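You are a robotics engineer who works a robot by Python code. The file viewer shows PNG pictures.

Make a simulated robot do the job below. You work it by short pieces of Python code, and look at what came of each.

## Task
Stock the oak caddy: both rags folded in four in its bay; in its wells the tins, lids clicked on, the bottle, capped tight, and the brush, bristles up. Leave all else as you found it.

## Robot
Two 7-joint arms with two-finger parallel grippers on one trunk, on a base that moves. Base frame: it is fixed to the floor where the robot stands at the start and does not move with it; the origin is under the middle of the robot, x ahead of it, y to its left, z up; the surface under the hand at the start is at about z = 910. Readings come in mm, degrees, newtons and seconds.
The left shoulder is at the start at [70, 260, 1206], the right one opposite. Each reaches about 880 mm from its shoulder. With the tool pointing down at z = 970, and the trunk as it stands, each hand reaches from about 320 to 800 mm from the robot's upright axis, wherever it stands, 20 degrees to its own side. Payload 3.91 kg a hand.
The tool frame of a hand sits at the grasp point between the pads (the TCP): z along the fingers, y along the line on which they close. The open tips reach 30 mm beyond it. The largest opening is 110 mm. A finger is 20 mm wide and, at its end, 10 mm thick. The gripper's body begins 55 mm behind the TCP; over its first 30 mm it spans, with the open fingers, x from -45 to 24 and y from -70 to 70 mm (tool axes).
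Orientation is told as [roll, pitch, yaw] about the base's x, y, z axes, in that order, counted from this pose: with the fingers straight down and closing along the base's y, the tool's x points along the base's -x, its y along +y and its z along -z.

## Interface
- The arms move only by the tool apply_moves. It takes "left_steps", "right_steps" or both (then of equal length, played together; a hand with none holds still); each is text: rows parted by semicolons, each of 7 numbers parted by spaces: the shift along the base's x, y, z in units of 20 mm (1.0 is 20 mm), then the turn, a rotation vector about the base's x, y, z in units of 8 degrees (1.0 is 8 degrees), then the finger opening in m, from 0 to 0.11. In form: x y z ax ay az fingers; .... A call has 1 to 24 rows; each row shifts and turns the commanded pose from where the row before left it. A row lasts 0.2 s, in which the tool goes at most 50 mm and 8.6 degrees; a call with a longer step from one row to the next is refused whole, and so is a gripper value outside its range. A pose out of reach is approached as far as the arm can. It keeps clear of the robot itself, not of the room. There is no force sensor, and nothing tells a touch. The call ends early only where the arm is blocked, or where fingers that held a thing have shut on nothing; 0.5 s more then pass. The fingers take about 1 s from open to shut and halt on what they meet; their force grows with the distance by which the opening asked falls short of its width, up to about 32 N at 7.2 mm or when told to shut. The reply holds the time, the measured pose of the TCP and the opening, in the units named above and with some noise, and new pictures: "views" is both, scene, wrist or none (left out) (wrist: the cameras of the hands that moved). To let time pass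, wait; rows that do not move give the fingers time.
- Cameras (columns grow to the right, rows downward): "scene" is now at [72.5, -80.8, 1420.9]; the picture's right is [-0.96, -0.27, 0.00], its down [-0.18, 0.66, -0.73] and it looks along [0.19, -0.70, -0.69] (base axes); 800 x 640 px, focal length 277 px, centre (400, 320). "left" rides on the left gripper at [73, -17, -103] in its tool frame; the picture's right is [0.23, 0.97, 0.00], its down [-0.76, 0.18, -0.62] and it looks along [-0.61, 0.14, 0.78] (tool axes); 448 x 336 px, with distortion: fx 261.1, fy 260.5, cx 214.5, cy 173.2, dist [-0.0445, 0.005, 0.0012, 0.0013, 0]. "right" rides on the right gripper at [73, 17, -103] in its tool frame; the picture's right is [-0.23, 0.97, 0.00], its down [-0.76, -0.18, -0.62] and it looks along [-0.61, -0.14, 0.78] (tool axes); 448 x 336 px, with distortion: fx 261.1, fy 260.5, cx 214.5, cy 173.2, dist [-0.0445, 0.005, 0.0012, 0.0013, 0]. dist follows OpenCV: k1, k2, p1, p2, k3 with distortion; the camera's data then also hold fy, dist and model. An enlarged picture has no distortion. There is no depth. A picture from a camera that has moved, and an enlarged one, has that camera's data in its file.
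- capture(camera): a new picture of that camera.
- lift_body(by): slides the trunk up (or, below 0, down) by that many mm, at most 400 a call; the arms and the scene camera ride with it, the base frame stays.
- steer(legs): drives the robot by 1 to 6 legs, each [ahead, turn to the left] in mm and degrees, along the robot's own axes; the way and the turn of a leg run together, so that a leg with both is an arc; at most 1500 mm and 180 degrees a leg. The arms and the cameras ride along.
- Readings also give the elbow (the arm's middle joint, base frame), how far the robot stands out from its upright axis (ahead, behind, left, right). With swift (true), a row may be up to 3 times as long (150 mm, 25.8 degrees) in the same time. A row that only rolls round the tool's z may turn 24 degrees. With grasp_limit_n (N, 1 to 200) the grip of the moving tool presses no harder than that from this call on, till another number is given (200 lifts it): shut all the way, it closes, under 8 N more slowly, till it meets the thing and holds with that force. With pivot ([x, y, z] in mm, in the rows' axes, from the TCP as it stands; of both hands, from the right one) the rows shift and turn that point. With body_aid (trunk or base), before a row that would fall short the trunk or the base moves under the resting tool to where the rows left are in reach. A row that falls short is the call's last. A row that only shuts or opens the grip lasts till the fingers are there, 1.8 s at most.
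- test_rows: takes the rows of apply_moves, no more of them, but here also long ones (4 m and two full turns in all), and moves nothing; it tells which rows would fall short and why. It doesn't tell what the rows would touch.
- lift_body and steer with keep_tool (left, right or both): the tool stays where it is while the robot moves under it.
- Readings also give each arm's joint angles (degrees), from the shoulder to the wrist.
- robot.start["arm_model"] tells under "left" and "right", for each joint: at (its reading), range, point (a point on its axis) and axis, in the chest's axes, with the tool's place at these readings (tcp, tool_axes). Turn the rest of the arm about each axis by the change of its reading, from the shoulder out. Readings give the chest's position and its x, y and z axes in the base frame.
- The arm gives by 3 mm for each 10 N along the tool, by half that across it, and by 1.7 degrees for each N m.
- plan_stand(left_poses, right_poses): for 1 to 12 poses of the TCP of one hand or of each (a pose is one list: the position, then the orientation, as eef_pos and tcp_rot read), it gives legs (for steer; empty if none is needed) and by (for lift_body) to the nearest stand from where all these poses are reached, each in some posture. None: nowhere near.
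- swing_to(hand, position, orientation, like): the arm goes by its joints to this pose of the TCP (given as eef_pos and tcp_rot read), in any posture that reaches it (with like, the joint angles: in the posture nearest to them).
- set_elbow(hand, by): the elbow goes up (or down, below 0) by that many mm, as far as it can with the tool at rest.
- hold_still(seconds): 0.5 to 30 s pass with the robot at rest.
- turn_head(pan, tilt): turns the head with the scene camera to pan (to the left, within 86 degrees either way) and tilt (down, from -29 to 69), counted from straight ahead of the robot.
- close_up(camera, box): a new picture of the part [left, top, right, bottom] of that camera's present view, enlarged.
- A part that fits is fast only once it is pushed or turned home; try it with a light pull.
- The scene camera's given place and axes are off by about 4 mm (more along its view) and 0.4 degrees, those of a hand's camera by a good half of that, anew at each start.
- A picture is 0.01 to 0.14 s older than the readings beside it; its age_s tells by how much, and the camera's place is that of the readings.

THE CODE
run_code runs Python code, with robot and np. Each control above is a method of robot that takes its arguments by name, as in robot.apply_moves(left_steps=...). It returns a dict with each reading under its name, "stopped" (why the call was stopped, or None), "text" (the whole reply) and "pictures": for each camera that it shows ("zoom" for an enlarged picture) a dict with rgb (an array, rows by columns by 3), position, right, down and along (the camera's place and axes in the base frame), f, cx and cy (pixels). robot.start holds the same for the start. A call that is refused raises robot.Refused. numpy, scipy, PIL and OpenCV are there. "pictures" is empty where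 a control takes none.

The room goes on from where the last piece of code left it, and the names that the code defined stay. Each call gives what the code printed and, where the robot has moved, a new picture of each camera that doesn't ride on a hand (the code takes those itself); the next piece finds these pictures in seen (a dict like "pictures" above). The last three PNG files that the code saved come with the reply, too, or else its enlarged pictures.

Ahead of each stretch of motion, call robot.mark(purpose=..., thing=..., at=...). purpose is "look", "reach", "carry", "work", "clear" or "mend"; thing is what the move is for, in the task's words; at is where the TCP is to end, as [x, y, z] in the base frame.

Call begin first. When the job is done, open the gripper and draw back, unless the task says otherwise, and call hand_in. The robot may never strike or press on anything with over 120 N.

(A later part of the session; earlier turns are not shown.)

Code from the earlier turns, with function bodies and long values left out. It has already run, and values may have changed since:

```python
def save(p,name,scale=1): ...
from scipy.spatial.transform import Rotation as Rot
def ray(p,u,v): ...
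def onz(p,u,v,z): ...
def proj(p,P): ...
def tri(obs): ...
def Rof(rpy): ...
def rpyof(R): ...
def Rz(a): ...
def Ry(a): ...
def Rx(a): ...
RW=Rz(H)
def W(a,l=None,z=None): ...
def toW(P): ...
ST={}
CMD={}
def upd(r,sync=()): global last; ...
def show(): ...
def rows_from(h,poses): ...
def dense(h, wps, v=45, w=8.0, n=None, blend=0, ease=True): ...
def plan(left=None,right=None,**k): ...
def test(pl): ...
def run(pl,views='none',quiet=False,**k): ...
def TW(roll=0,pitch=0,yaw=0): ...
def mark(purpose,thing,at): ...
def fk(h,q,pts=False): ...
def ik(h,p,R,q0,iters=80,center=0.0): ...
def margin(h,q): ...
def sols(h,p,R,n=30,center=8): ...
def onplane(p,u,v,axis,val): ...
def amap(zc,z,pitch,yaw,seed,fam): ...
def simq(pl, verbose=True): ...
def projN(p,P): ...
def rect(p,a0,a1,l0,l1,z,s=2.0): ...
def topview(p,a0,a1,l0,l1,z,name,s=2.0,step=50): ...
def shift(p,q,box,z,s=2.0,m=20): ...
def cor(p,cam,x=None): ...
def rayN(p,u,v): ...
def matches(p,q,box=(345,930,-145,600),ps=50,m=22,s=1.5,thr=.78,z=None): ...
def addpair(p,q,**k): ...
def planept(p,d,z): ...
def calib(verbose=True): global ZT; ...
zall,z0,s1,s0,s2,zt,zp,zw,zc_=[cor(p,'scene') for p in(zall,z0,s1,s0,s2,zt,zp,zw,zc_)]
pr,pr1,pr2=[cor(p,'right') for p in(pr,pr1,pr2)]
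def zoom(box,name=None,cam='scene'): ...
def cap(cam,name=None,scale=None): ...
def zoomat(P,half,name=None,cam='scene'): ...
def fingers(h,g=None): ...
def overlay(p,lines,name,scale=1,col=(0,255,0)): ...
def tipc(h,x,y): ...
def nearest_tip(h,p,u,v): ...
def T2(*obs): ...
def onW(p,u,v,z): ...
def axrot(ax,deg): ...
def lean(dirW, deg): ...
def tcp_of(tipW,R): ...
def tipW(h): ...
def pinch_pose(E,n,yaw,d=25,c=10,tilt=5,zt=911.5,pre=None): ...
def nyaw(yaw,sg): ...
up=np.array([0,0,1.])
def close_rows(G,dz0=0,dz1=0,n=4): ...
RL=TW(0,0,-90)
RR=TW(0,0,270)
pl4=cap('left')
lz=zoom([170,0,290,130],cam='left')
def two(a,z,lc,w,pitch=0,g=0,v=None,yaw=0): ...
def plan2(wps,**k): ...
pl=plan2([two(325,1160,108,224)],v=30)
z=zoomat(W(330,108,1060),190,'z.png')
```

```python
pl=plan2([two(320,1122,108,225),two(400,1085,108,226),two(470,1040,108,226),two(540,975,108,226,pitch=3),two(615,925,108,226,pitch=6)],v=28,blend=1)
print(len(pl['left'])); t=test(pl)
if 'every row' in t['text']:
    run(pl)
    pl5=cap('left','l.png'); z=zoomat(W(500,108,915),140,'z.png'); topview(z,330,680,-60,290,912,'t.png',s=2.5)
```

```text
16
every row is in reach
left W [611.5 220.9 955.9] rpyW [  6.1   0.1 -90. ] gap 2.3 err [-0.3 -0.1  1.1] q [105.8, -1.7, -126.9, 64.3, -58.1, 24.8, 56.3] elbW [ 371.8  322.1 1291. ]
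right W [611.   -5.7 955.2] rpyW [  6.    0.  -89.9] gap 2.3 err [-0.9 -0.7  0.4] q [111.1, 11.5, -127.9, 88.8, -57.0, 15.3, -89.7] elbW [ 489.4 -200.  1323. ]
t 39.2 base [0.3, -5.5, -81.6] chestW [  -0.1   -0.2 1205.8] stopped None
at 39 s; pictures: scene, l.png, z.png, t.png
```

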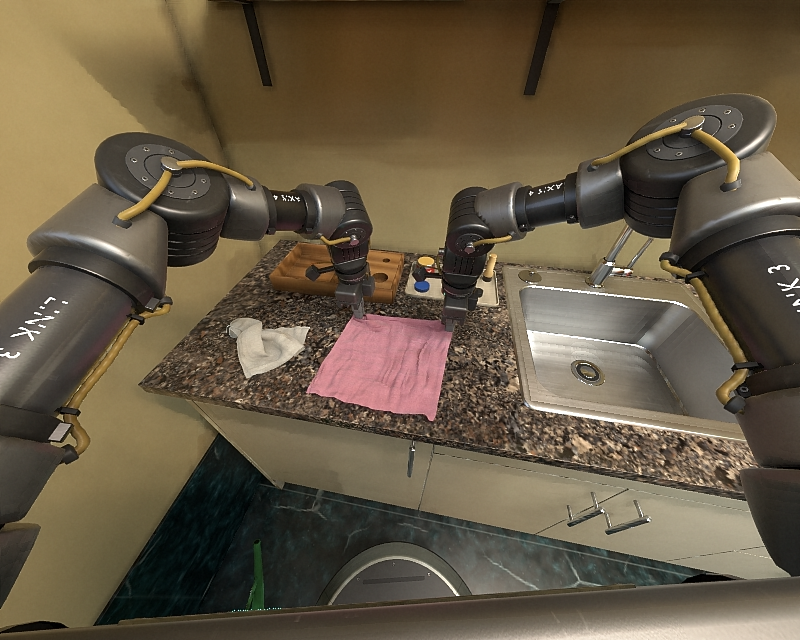

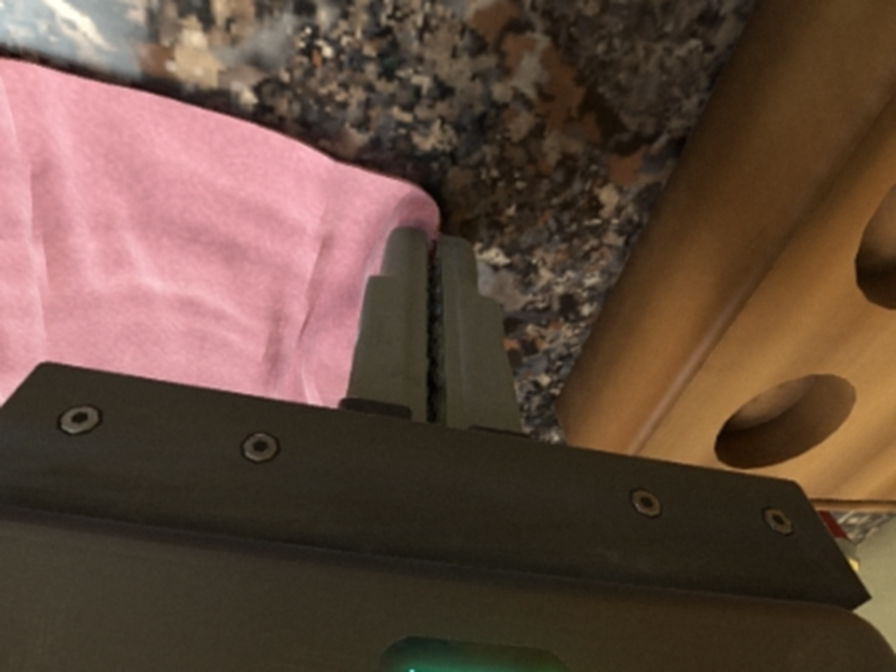

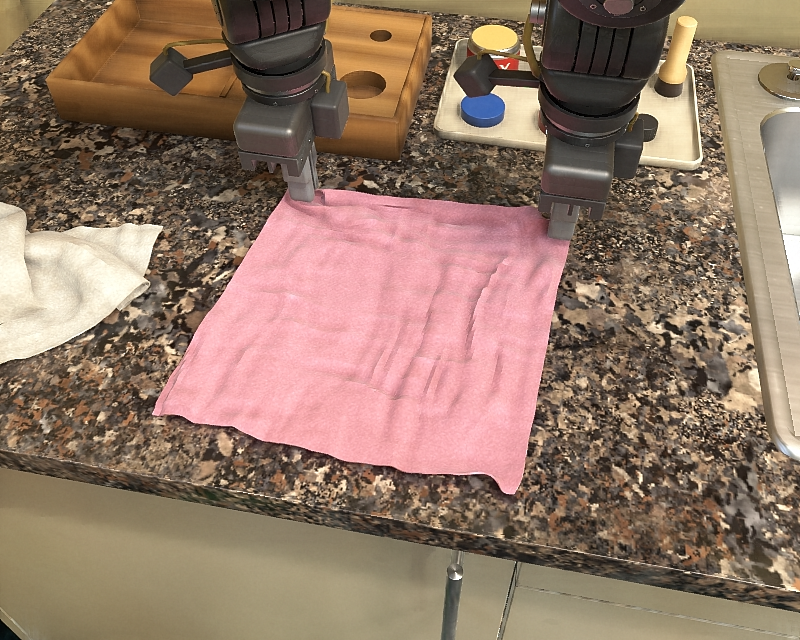

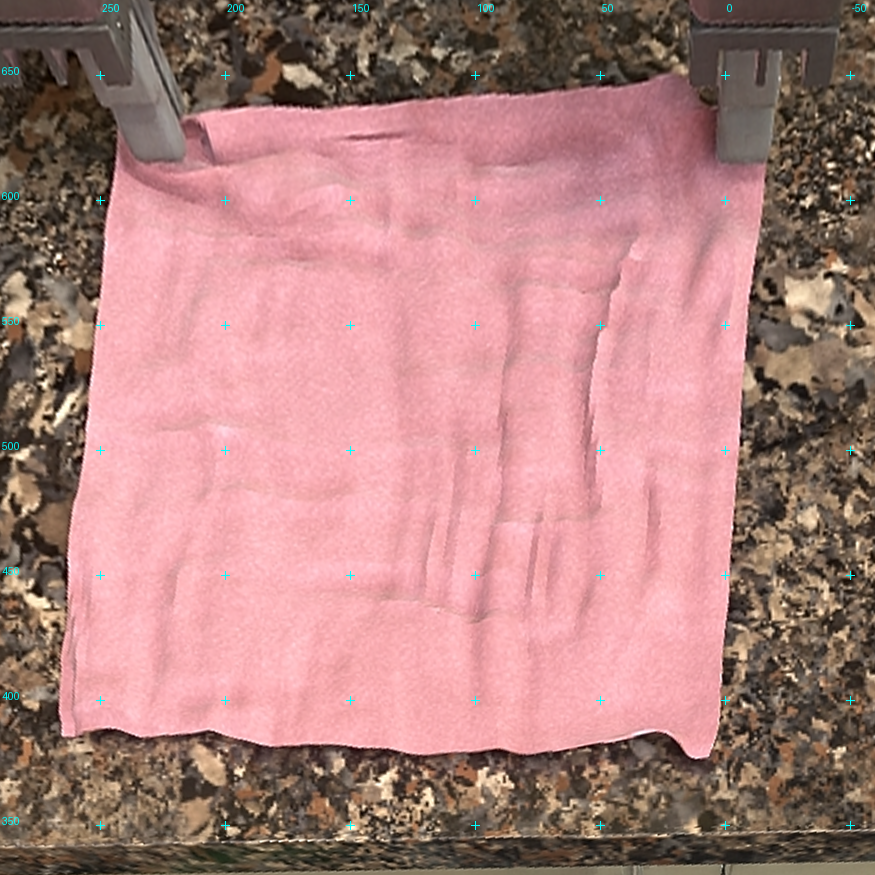

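```python
pl=plan2([two(578,985,112,226,pitch=12,yaw=-1),two(517,1020,120,226,pitch=20,yaw=-2),two(455,995,127,226,pitch=27,yaw=-3),two(405,932,130,226,pitch=30,yaw=-3.5)],v=24,blend=1)
print(len(pl['left'])); t=test(pl)
if 'every row' in t['text']:
    mark('work','pink rag (first fold)',pl['left'][-1][0])
    run(pl)
    pl5=cap('left','l.png'); z=zoomat(W(450,130,915),140,'z.png'); topview(z,330,600,-40,300,914,'t.png',s=2.5)
```

```text
14
every row is in reach
left W [396.4 243.1 959. ] rpyW [ 29.7   2.  -93. ] gap 2.2 err [-0.5  0.3  1. ] q [112.7, 14.5, -123.7, 139.4, -63.5, -33.7, 102.2] elbW [ 329.1  421.5 1334. ]
right W [382.3  16.9 957.8] rpyW [ 30.    1.7 -92.9] gap 2.3 err [-0.8 -0.3 -0.2] q [118.8, -18.3, -120.8, 139.7, -72.5, -17.0, -9.6] elbW [ 401.8  -20.6 1362. ]
t 42.4 base [0.3, -5.5, -81.6] chestW [   0.2    0.4 1206.3] stopped None
at 42 s; pictures: scene, l.png, z.png, t.png
```

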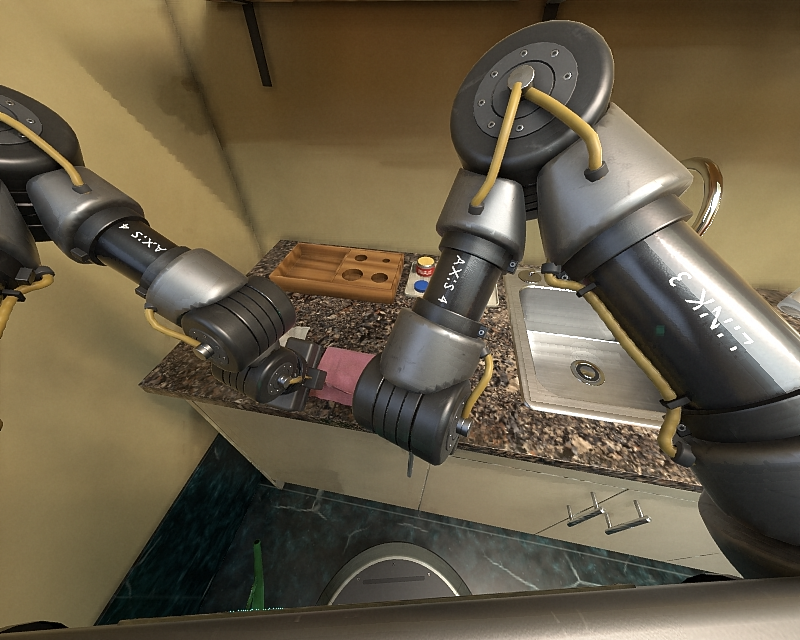

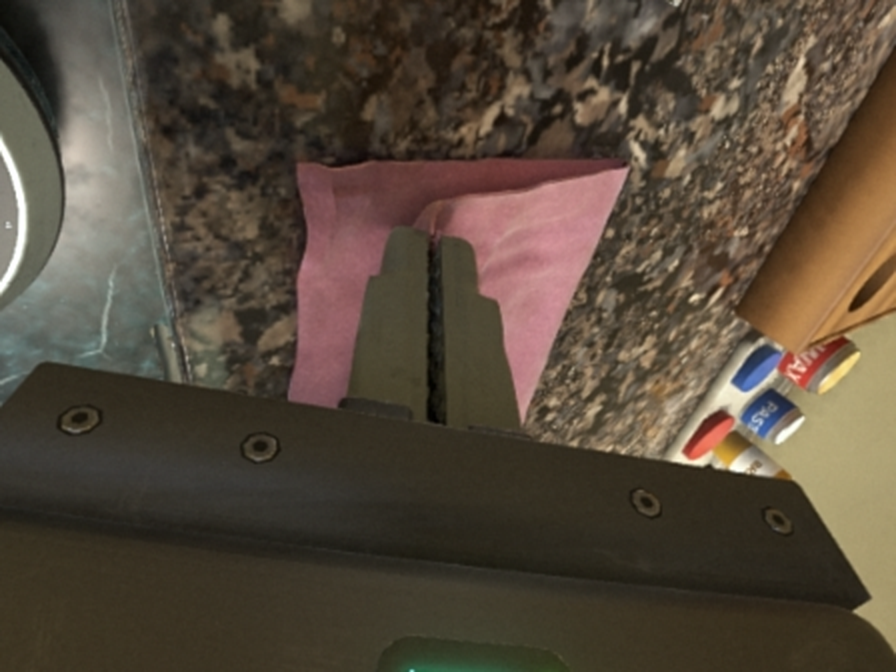

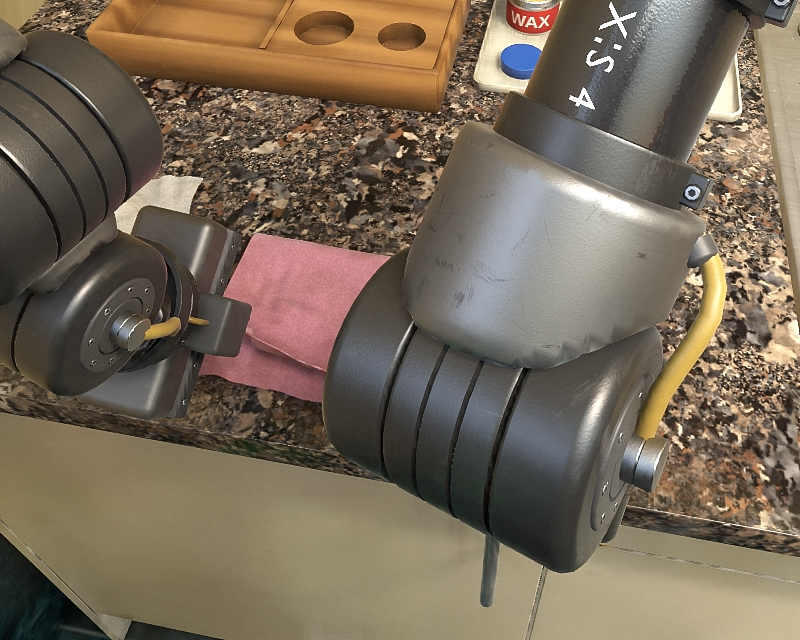

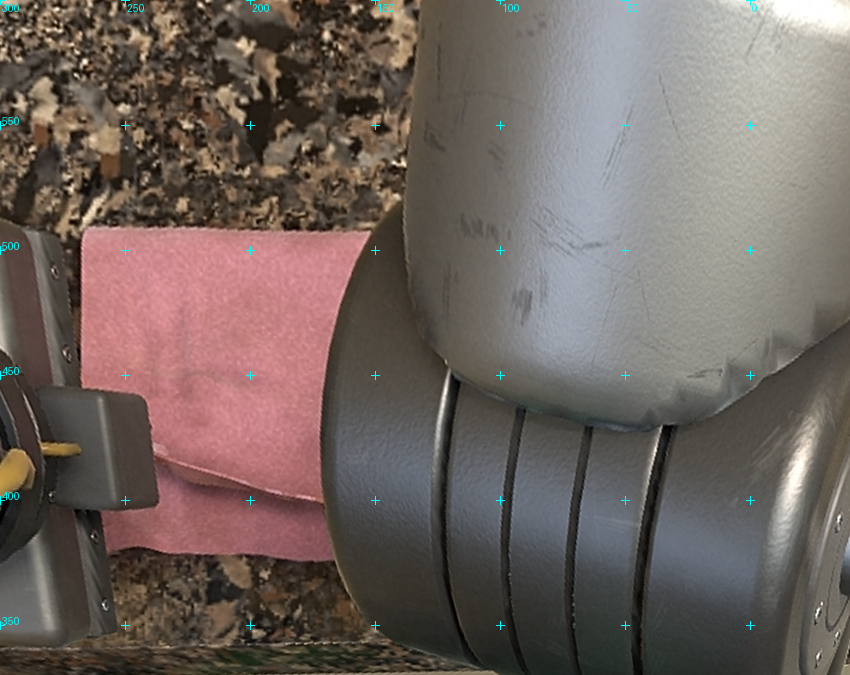

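```python
pr5=cap('right','r.png')
print('bottom L corner',onW(pl5,298/2,163/2,912),'fold L',onW(pl5,628/2,167/2,914),'top edge L',onW(pl5,432/2,200/2,928),tipW('left'),tipW('right'))
topview(pr5,330,560,-40,150,913,'t.png',s=3,step=25)
```

```text
bottom L corner [377.8 265.4 912. ] fold L [508.5 261.4 914. ] top edge L [411.3 259.9 928. ] [411.3 243.2 933. ] [397.4  16.9 931.8]
at 42 s; pictures: r.png, t.png
```

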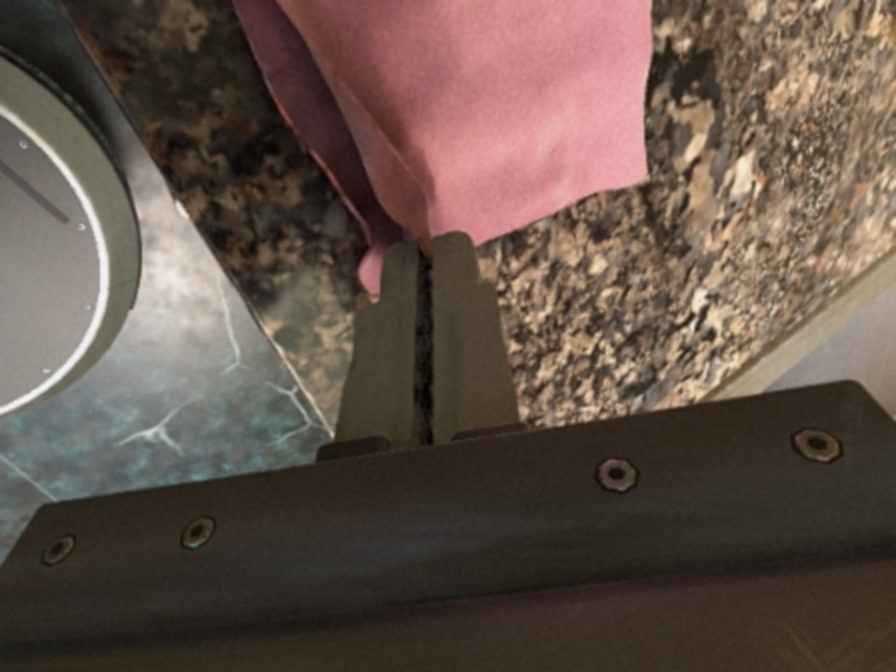

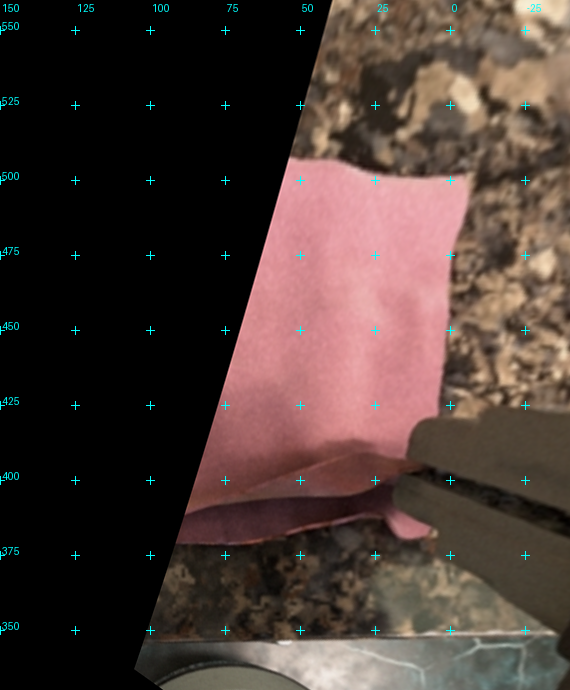

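```python
Rl=CMD['left']['R']
L=[(tcp_of((405,246,930),Rl),Rl,0),(tcp_of((404,246,930),Rl),Rl,12),(tcp_of((402,246,931),Rl),Rl,22),(tcp_of((394,246,936),Rl),Rl,26),(tcp_of((384,246,948),Rl),Rl,28),(tcp_of((380,246,968),Rl),Rl,30)]
Rr=[(p+W(-8,-227,0),R,g) for p,R,g in L]
mark('clear','pink rag (first fold)',L[-1][0])
run({'left':L,'right':Rr},quiet=True)
pl=plan(left=[(tcp_of((400,255,1010),Rl),TW(15,0,-115),40),(W(442,262,1030),TW(0,0,180),50)],right=[(tcp_of((400,0,1010),Rl),TW(20,0,-100),35),(W(450,-170,1070),TW(0,0,200),40)],blend=1)
t=test(pl); print(len(pl['left']))
if 'every row' in t['text']:
    mark('reach','pink rag (left end)',pl['left'][-1][0]); run(pl)
    pl5=cap('left','l.png'); z=zoomat(W(450,130,915),120,'z.png'); topview(z,340,560,-40,300,914,'t.png',s=2.5,step=25)
```

```text
every row is in reach
13
left W [ 450.4  262.5 1005.9] rpyW [  0.1  -0.1 180. ] gap 50.6 err [  8.4   0.5 -24.1] q [121.6, 15.3, -127.3, 108.7, -54.2, 20.5, -14.0] elbW [ 305.   421.2 1385. ]
right W [ 453.1 -171.8 1050. ] rpyW [  -0.2    0.2 -159.7] gap 39.8 err [  3.1  -1.8 -20. ] q [130.5, 40.8, -122.0, 134.6, -66.4, 18.5, -7.3] elbW [ 419.1 -398.7 1391. ]
t 47.9 base [0.3, -5.5, -81.6] chestW [   0.2   -0.2 1206. ] stopped None
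at 48 s; pictures: scene, l.png, z.png, t.png
```

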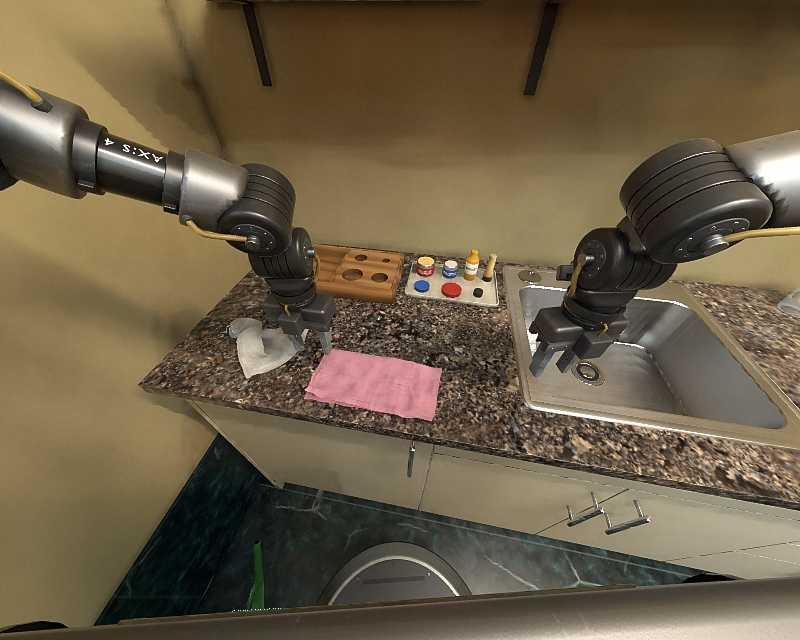

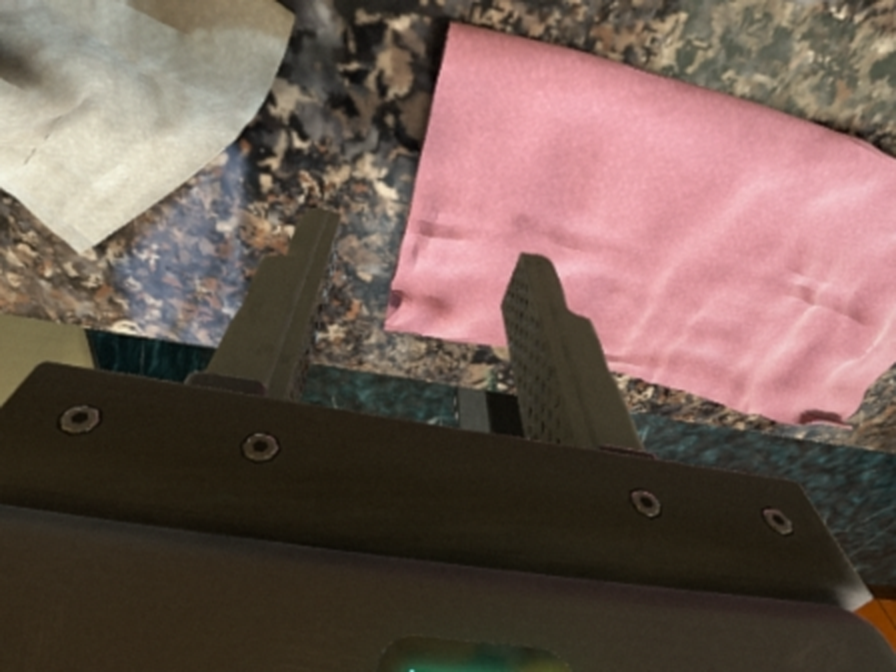

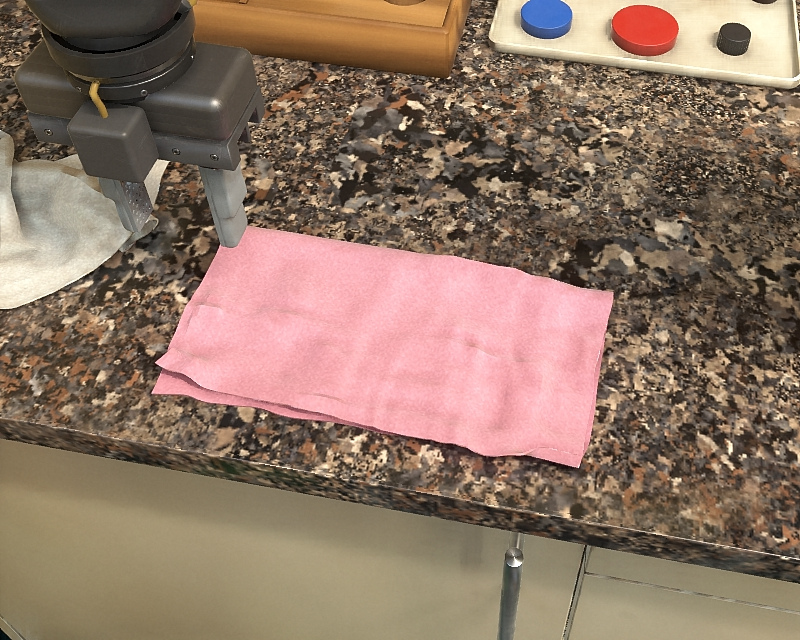

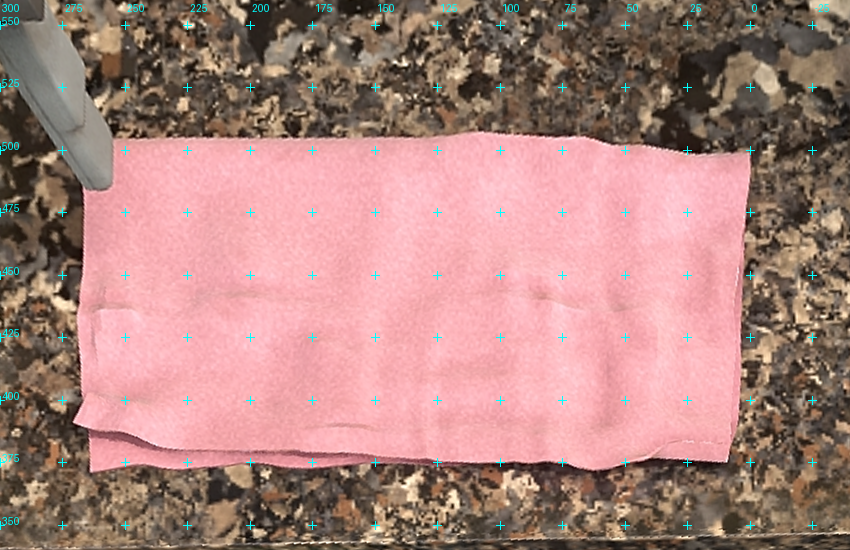

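```python
KNOWN=('time_s','left_','right_','trunk travel','robot x','stands out','chest ','head pan')
def extra(r): return [x for x in r['text'].split('\n') if x and not x.startswith(KNOWN)]
def run(pl,views='none',quiet=False,tol=8,**k):
    N=len(next(iter(pl.values())))
    for i in range(0,N,24):
        a={h+'_steps':'; '.join(rows_from(h,ps[i:i+24])) for h,ps in pl.items()}
        r=robot.apply_moves(views=views if i+24>=N else 'none',**a,**k)
        for h,ps in pl.items():
            p,R,g=ps[min(i+24,N)-1]; CMD[h]=dict(p=p.copy(),R=R.copy(),g=g)
        upd(r); ex=extra(r)
        if ex: print('TEXT',ex)
        off=[h for h in pl if np.linalg.norm(ST[h]['p']-CMD[h]['p'])>tol or Rot.from_matrix(ST[h]['R']@CMD[h]['R'].T).magnitude()>0.07]
        if r['stopped'] or off:
            print('STOPPED/OFF',r['stopped'],off); show(); upd(r,sync=tuple(pl)); r['bad']=True; return r
    if not quiet: show()
    return r
def ok(pl):
    t=test(pl); return 'every row' in t['text']
print(extra(last)); upd(last,('left','right'))
G=pinch_pose((437,266.5),(0,-1),180,d=33,c=8,tilt=3,zt=909.0)
G['p1']=G['p0']+(G['p1']-G['p0'])*0.5
pl=plan(left=[(G['p0']+up*14,G['R'],G['g']),(G['p0'],None,None,10)],v=30)
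# reach check for the fold itself
Rv=TW(0,0,180)
test(plan(left=[(tcp_of((437,245,912),Rv),Rv,0),(tcp_of((437,140,1015),Rv),Rv,0),(tcp_of((437,35,935),Rv),Rv,0)]))
test(plan(left=[(tcp_of((437,245,912),Rv),Rv,0),(tcp_of((437,140,1015),Rv),Rv,0),(tcp_of((437,35,935),lean((0,1),12)@Rv),lean((0,1),12)@Rv,0)]))
if ok(pl):
    mark('reach','pink rag (left end)',G['p0']); run(pl); print(tipW('left'))
    cap('left','l.png')
```

```text
["left joints allow a turn about the tool's z of: [160.0, -190.0]", "right joints allow a turn about the tool's z of: [180.0, -160.0]"]
every row is in reach
every row is in reach
every row is in reach
TEXT ["left joints allow a turn about the tool's z of: [160.0, -190.0]"]
left W [437.3 255.1 941.5] rpyW [  2.8   0.2 179.9] gap 40.7 err [ 0.3 -0.5  2.5] q [113.4, 16.4, -128.0, 110.7, -50.9, 11.4, -13.2] elbW [ 322.9  433.9 1336. ]
right W [ 452.7 -171.5 1050.3] rpyW [  -0.1    0.2 -159.6] gap 39.8 err [-0.4  0.3  0.3] q [130.5, 40.8, -122.0, 134.6, -66.4, 18.5, -7.3] elbW [ 419.1 -398.7 1391. ]
t 49.1 base [0.3, -5.5, -81.6] chestW [  -0.4   -0.1 1206.1] stopped None
[437.4 253.6 911.5]
at 49 s; pictures: scene, l.png
```

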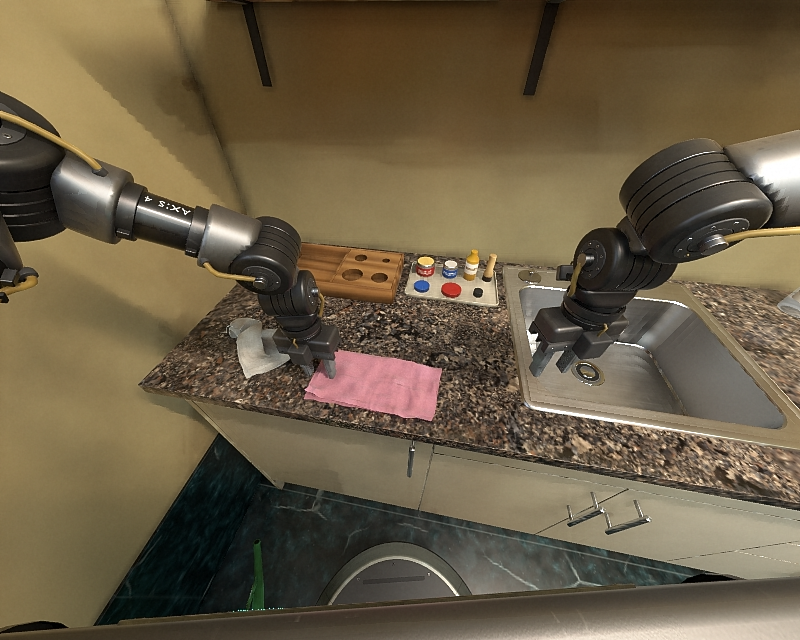

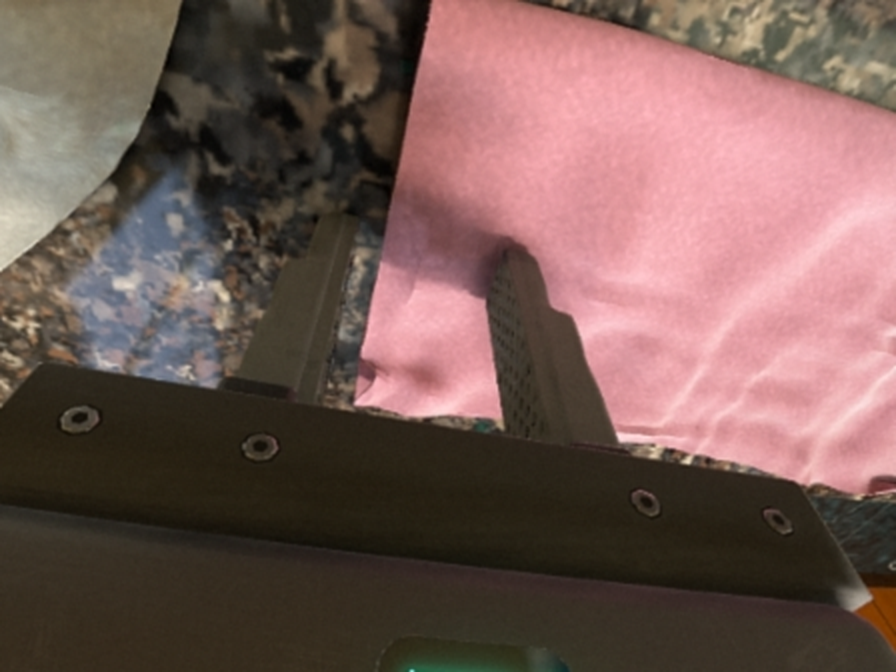

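```python
def extra(r): return [x for x in r['text'].split('\n') if x and not x.startswith(KNOWN) and 'joints allow' not in x]
mark('work','pink rag (pinch end)',G['p1'])
run({'left':close_rows(G,0,0)}); print(tipW('left'))
cap('left','l.png'); z=zoomat(W(440,240,920),50,'z.png')
```

```text
left W [437.3 246.6 941.4] rpyW [   2.9    0.5 -179.9] gap 4.5 err [0.3 0.3 2.8] q [113.2, 15.6, -127.3, 110.8, -51.0, 11.0, -12.0] elbW [ 325.5  428.2 1335. ]
right W [ 452.7 -171.7 1050.1] rpyW [  -0.1    0.2 -159.6] gap 39.8 err [-0.4  0.1  0.1] q [130.5, 40.8, -122.0, 134.6, -66.4, 18.5, -7.3] elbW [ 419.1 -398.7 1391. ]
t 50.3 base [0.3, -5.5, -81.6] chestW [  -0.4   -0.4 1206. ] stopped None
[437.5 245.1 911.4]
at 50 s; pictures: scene, l.png, z.png
```

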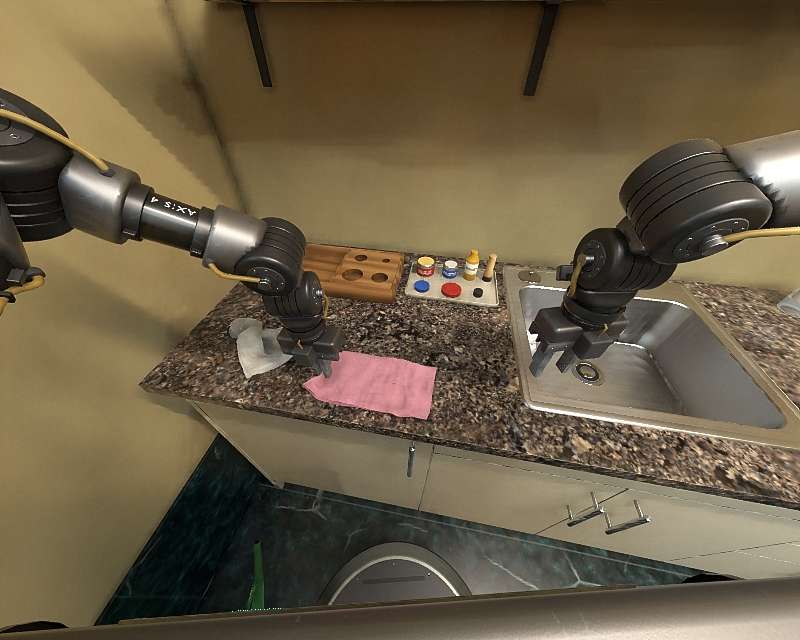

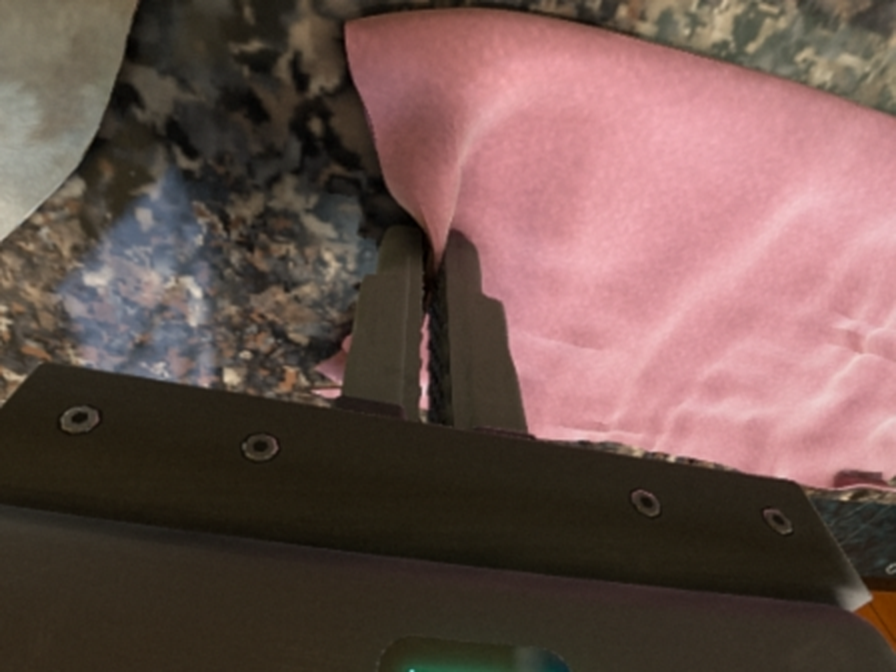

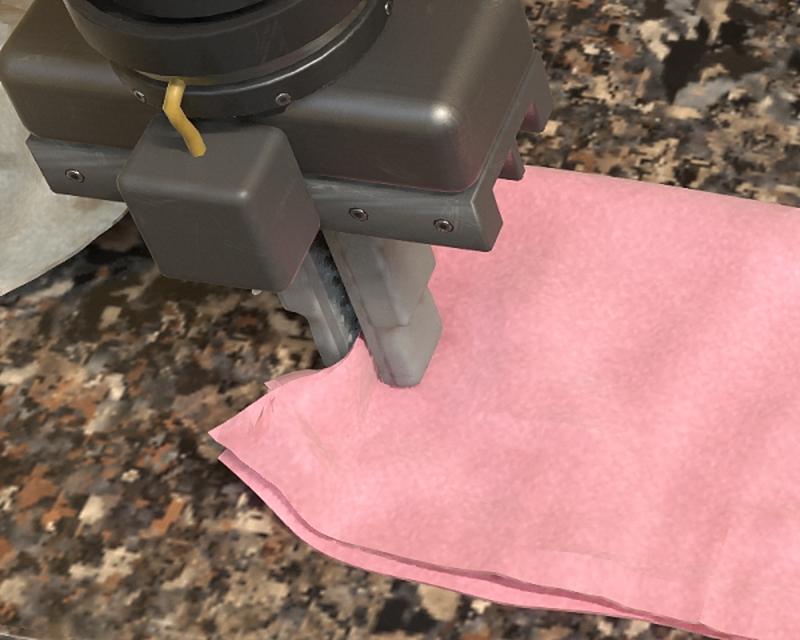

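```python
def wp(t,R,g=0,v=None): return (tcp_of(t,R),R,g)+((v,) if v else ())
Rv=TW(0,0,180); Lf=lambda d: lean((0,1),d)@Rv
for fin in(20,15,10):
    pl=plan(left=[wp((437,240,940),Lf(-2)),wp((437,205,990),Lf(0)),wp((437,145,1015),Lf(fin*.4)),wp((437,85,992),Lf(fin*.8)),wp((437,46,945),Lf(fin))],v=24,blend=1)
    if ok(pl): break
else: raise SystemExit
mark('work','pink rag (second fold)',pl['left'][-1][0])
run(pl)
pl5=cap('left','l.png'); z=zoomat(W(440,80,915),90,'z.png'); topview(z,340,560,-40,200,916,'t.png',s=3,step=25)
```

```text
left hand would fall short: row 13, 14 (row 13: joint 2, 5 at its end (1 is at the shoulder); short by 10.0 mm and 1.0 degrees; no clear posture reaches the last pose from here; it does with the tool turned by [-9.0, 12.0, -4.0] degrees about the base axes; with body_aid the robot looks for a place from which the rows are in reach)
every row is in reach
left W [437.3  38.5 973.8] rpyW [ -15.2    0.3 -179.9] gap 3.4 err [ 0.3  0.3 -0.2] q [112.6, -22.9, -113.4, 86.0, -75.2, 23.6, 0.7] elbW [ 354.7  176.8 1325. ]
right W [ 453.3 -171.2 1050.1] rpyW [  -0.1    0.2 -159.6] gap 39.8 err [0.2 0.5 0.1] q [130.5, 40.8, -122.0, 134.6, -66.4, 18.5, -7.3] elbW [ 419.1 -398.7 1391. ]
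t 54.1 base [0.3, -5.5, -81.6] chestW [   0.3    0.2 1206.2] stopped None
at 54 s; pictures: scene, l.png, z.png, t.png
```

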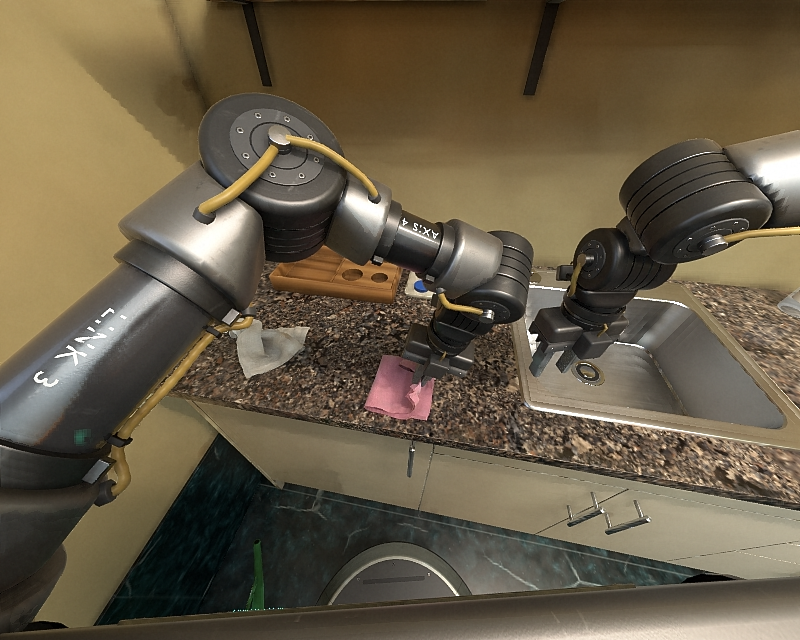

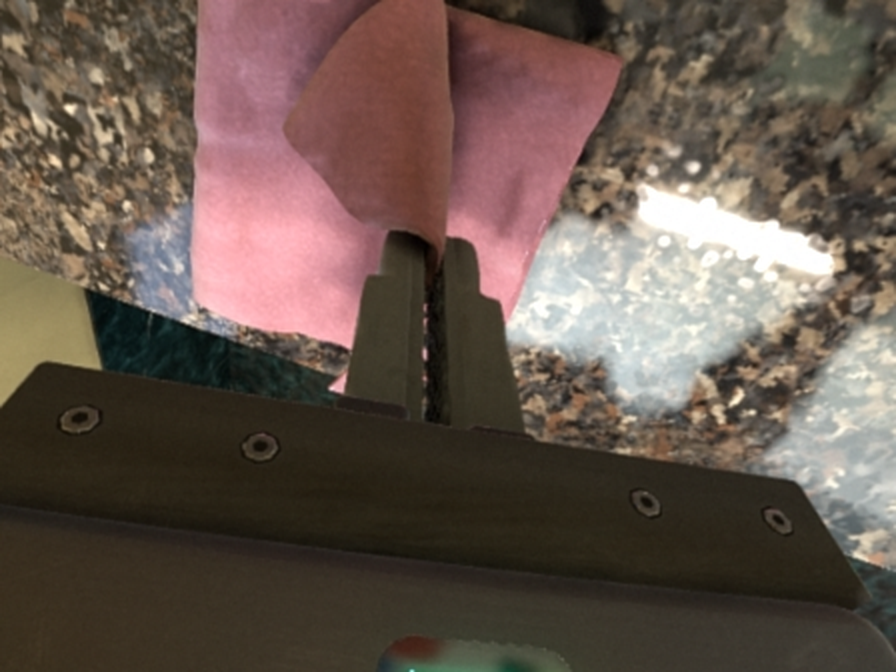

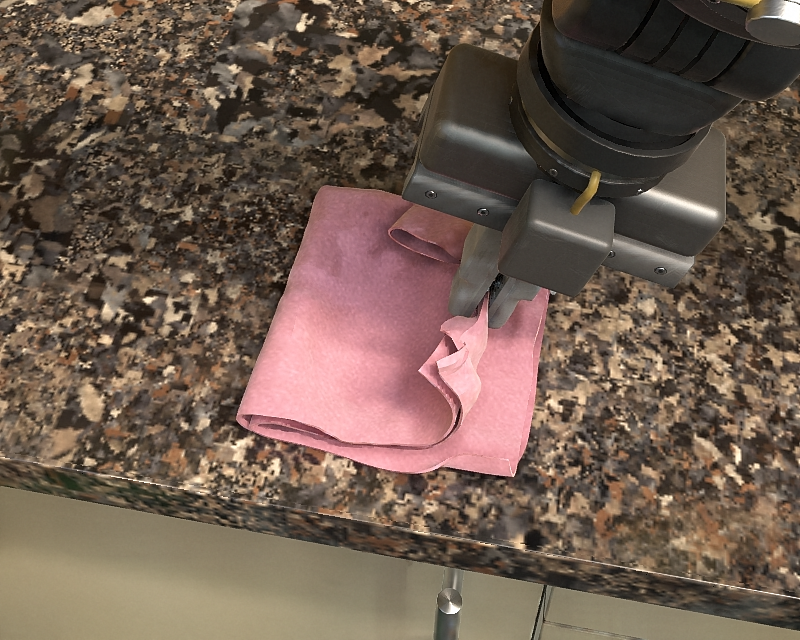

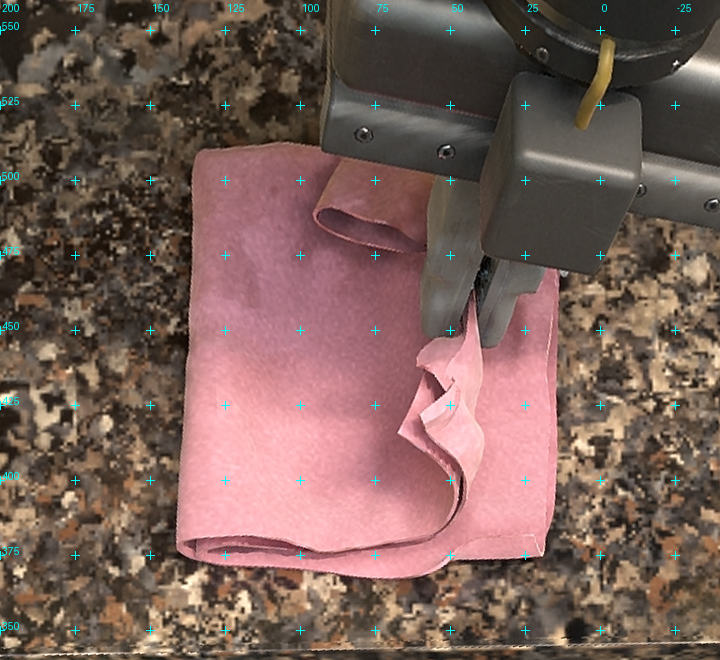

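```python
print('far right corner',onW(pl5,622/2,58/2,914),'near right',onW(z,514,476,912),onW(z,520,455,914))
print('fold near',onW(z,237,419,917),'fold far',onW(z,322,188,917),onW(pl5,197/2,150/2,917),onW(pl5,196/2,300/2,917))
pts=np.array([onplane(z,u,v,0,373) for u,v in[(237,419),(250,414),(300,425),(340,441),(400,446),(440,438),(454,415),(442,392),(418,371)]])
print(pts,np.linalg.norm(np.diff(pts,axis=0),axis=1).sum())
print(T2((z,388,232),(pl5,282/2,128/2)),T2((z,418,371),(pl5,330/2,390/2)))
```

```text
far right corner [498.4  14.1 914. ] near right [377.2  19.1 912. ] [386.   17.8 914. ]
fold near [376.8 140.6 917. ] fold far [507.4 133.9 917. ] [434.2 141.5 917. ] [367.  144.4 917. ]
[[373.  138.8 924.6]
 [373.  132.6 931.2]
 [373.  110.9 929.8]
 [373.   93.7 922.3]
 [373.   67.9 927.9]
 [373.   51.4 941.2]
 [373.   46.5 962.1]
 [373.   52.  978.2]
 [373.   61.7 990.6]] 151.41435031374328
(array([463.4,  91.7, 950.8]), array([0.7, 0.7])) (array([389.5,  64.3, 961.9]), array([0.3, 0.3]))
at 54 s; pictures: none, as the robot has not moved
```

```python
L=[wp((437,45,936),Lf(14),0),wp((437,44,932),Lf(13),14),wp((437,39,930),Lf(11),28),wp((437,27,928),Lf(7),34),wp((437,14,928),Lf(2),36),wp((437,4,934),Lf(-2),38),wp((437,4,960),Lf(-3),40),wp((438,25,990),Lf(-3),44),wp((440,65,1000),Lf(-3),48),wp((440,105,1000),Lf(-1),50),wp((440,135,995),Lf(0),50)]
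pl={'left':L}
if ok(pl):
    mark('clear','pink rag (second fold)',L[-1][0]); run(pl)
    pl5=cap('left','l.png'); z=zoomat(W(440,80,915),90,'z.png'); topview(z,340,560,-40,200,916,'t.png',s=3,step=25)
```

```text
every row is in reach
left W [ 440.6  134.7 1024.8] rpyW [   0.     0.  -179.9] gap 48.2 err [ 0.6 -0.3 -0.2] q [114.5, 3.6, -107.0, 104.7, -68.9, 19.9, -2.7] elbW [ 346.3  347.9 1356. ]
right W [ 453.3 -171.6 1049.9] rpyW [  -0.2    0.2 -159.6] gap 39.8 err [ 0.2  0.1 -0.1] q [130.5, 40.8, -122.0, 134.7, -66.4, 18.4, -7.3] elbW [ 419.1 -398.7 1391. ]
t 57.0 base [0.3, -5.5, -81.6] chestW [   0.4   -0.3 1206.4] stopped None
at 57 s; pictures: scene, l.png, z.png, t.png
```

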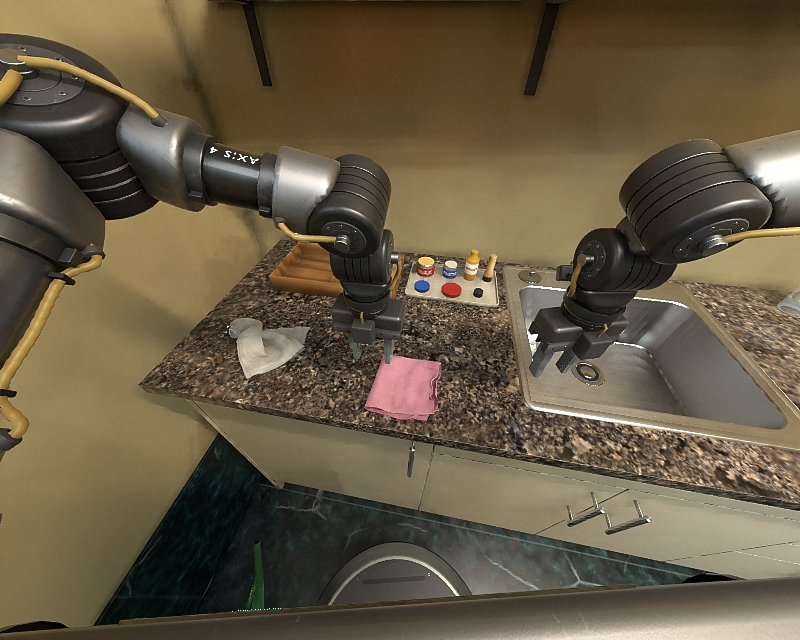

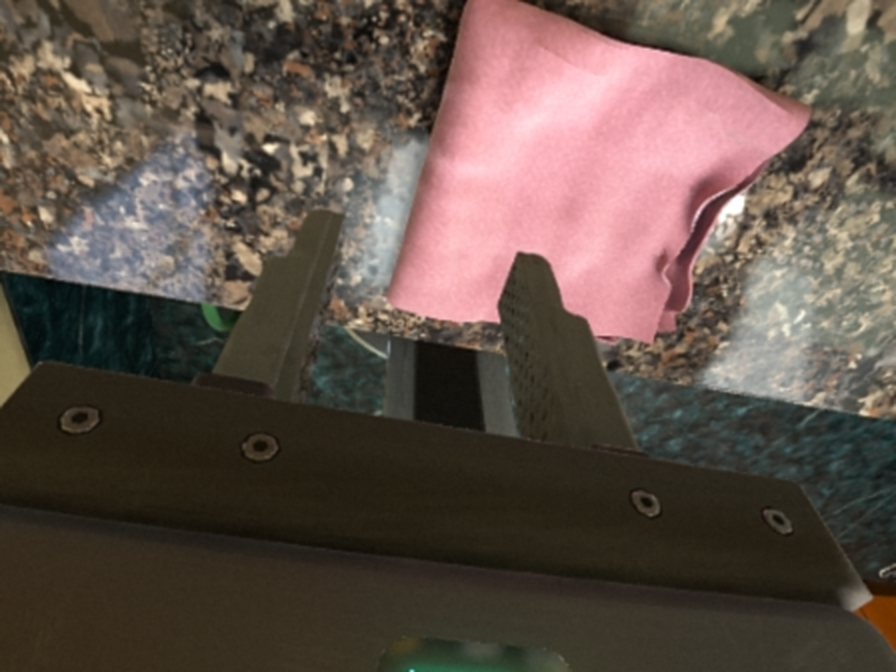

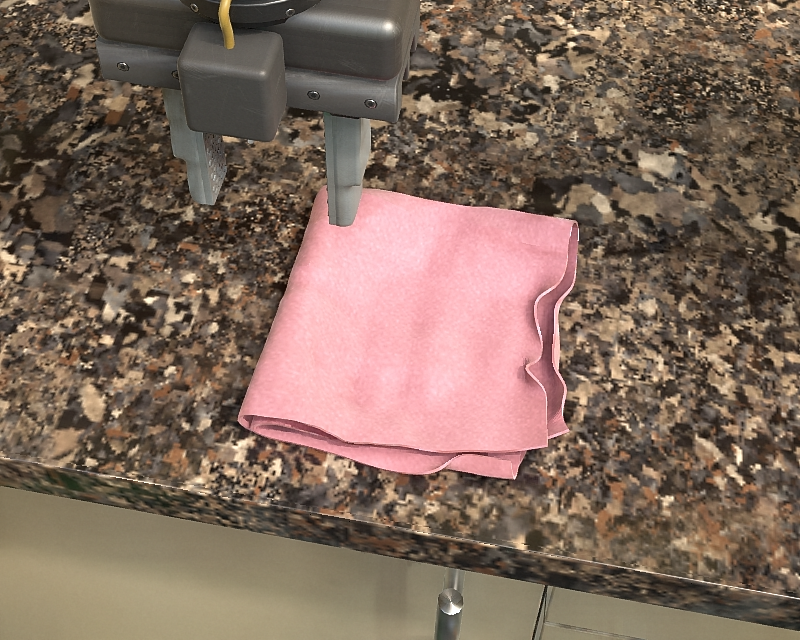

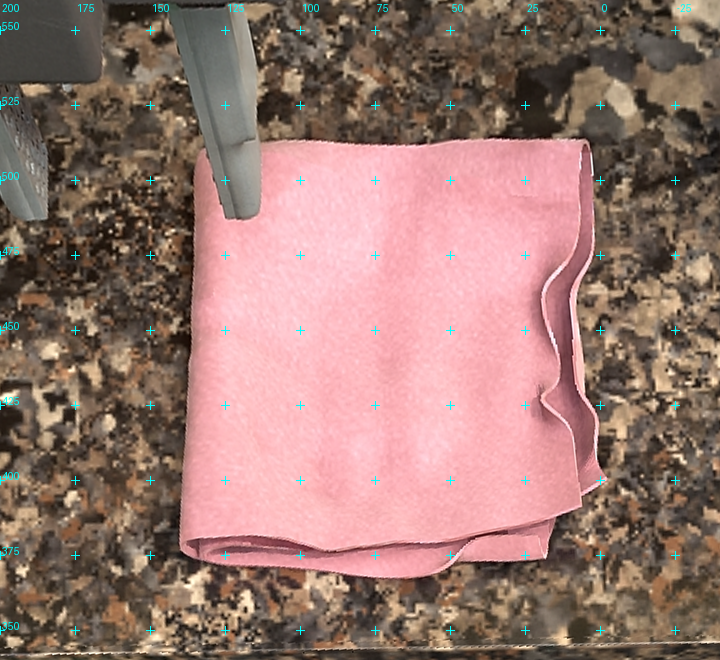

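```python
# caddy geometry from the scene zoom and the first right-hand picture
zc_=cor(zc_,'scene'); pr=cor(pr,'right'); pl4=cor(pl4,'left'); zt=cor(zt,'scene')
print('well big',T2((zc_,477,307),(pr,492/2,329/2),(pl4,853/2,59/2)))
print('well 2',T2((zc_,617,323),(pr,480/2,212/2),(pl4,787/2,174/2)))
print('well bottle',T2((zc_,521,221),(pr,353/2,347/2)))
print('well brush',T2((zc_,651,234),(pr,319/2,236/2)))
print('deck corner',T2((zc_,675,381),(pr,572/2,123/2)),T2((zc_,731,203),(pr,217/2,179/2)))
for zz in(952,956):
    print(zz,{n:onW(zc_,u,v,zz)[:2] for n,(u,v) in dict(oFL=(47,315),iFL=(57,310),oBL=(200,142),iBL=(204,148),divF=(360,345),divB=(460,175),oFR=(683,391),oBR=(743,198)).items()})
print('foot',onW(zc_,73,385,910),onW(zc_,685,461,910),'floor BL',[onW(zc_,219,207,zz) for zz in(914,918)])
def reach(h,poses,hd,base=(0,0),zc=1206,q0=None,show_=True):
    Rc=RW@Rz(hd); C=W(base[0],base[1],zc); q=np.array(q0 if q0 is not None else ST[h]['q']); out=[]
    for p,R in poses:
        q,e,er=ik(h,Rc.T@(p-C),Rc.T@R,q,iters=80,center=6); out.append('%s e%.0f m%.0f'%(q.round(),e,margin(h,q).min()))
    if show_: print(h,'hd',hd,base,zc); print('   '+'\n   '.join(out))
for hd in(-20,-30,-40):
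    reach('left',[wp((600,280,1080),Lf(0))[:2],wp((779,330,1075),Lf(0))[:2],wp((779,420,1000),Lf(8))[:2],wp((779,483,922),Lf(12))[:2]],hd)
```

```text
well big (array([736.6, 277.3, 955.8]), array([1.8, 0.6, 2. ]))
well 2 (array([739. , 198.9, 956.7]), array([0.5, 1.1, 0.7]))
well bottle (array([825.5, 278.4, 957.1]), array([0.3, 0.3]))
well brush (array([826.6, 200.1, 957.8]), array([0.6, 0.6]))
deck corner (array([692.3, 156.8, 960.5]), array([0.1, 0.1])) (array([870.3, 161.3, 957.5]), array([0.4, 0.4]))
952 {'oFL': array([689.5, 505.4]), 'iFL': array([694.8, 502.5]), 'oBL': array([880.4, 507.9]), 'iBL': array([873.9, 502.1]), 'divF': array([698.7, 329.9]), 'divB': array([876.3, 333.6]), 'oFR': array([695.7, 153.5]), 'oBR': array([886.5, 157.2])}
956 {'oFL': array([684.6, 501.3]), 'iFL': array([689.9, 498.4]), 'oBL': array([873.9, 503.7]), 'iBL': array([867.4, 498. ]), 'divF': array([693.8, 327.3]), 'divB': array([869.8, 330.9]), 'oFR': array([690.8, 152.4]), 'oBR': array([879.9, 156.1])}
foot [682.6 500.3 910. ] [689.3 151.4 910. ] floor BL [array([867. , 498.3, 914. ]), array([861.1, 494.5, 918. ])]
left hd -20 (0, 0) 1206
   [ 141.   53. -136.  102.  -83.   27.  -32.] e0 m1
   [ 117.   34. -143.   37.  -81.   41.  -73.] e9 m3
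   [ 104.   35. -143.   21.  -82.   39.  -86.] e16 m2
   [  95.   39. -143.   18.  -71.   36.  -83.] e13 m4
left hd -30 (0, 0) 1206
   [ 144.   71. -136.  108.  -78.   18.  -25.] e91 m6
   [ 130.   52. -146.   52.  -82.   31.  -68.] e9 m1
   [ 115.   53. -146.   34.  -82.   29.  -83.] e1 m1
   [  99.   54. -146.   24.  -72.   34.  -85.] e3 m1
left hd -40 (0, 0) 1206
   [ 150.   81. -140.  114.  -83.   12.  -18.] e164 m1
   [ 141.   72. -140.   57.  -83.   11.  -70.] e59 m1
   [ 121.   69. -140.   33.  -83.   16.  -89.] e36 m1
   [ 100.   70. -129.   19.  -81.   17.  -99.] e0 m3
at 57 s; pictures: none, as the robot has not moved
```

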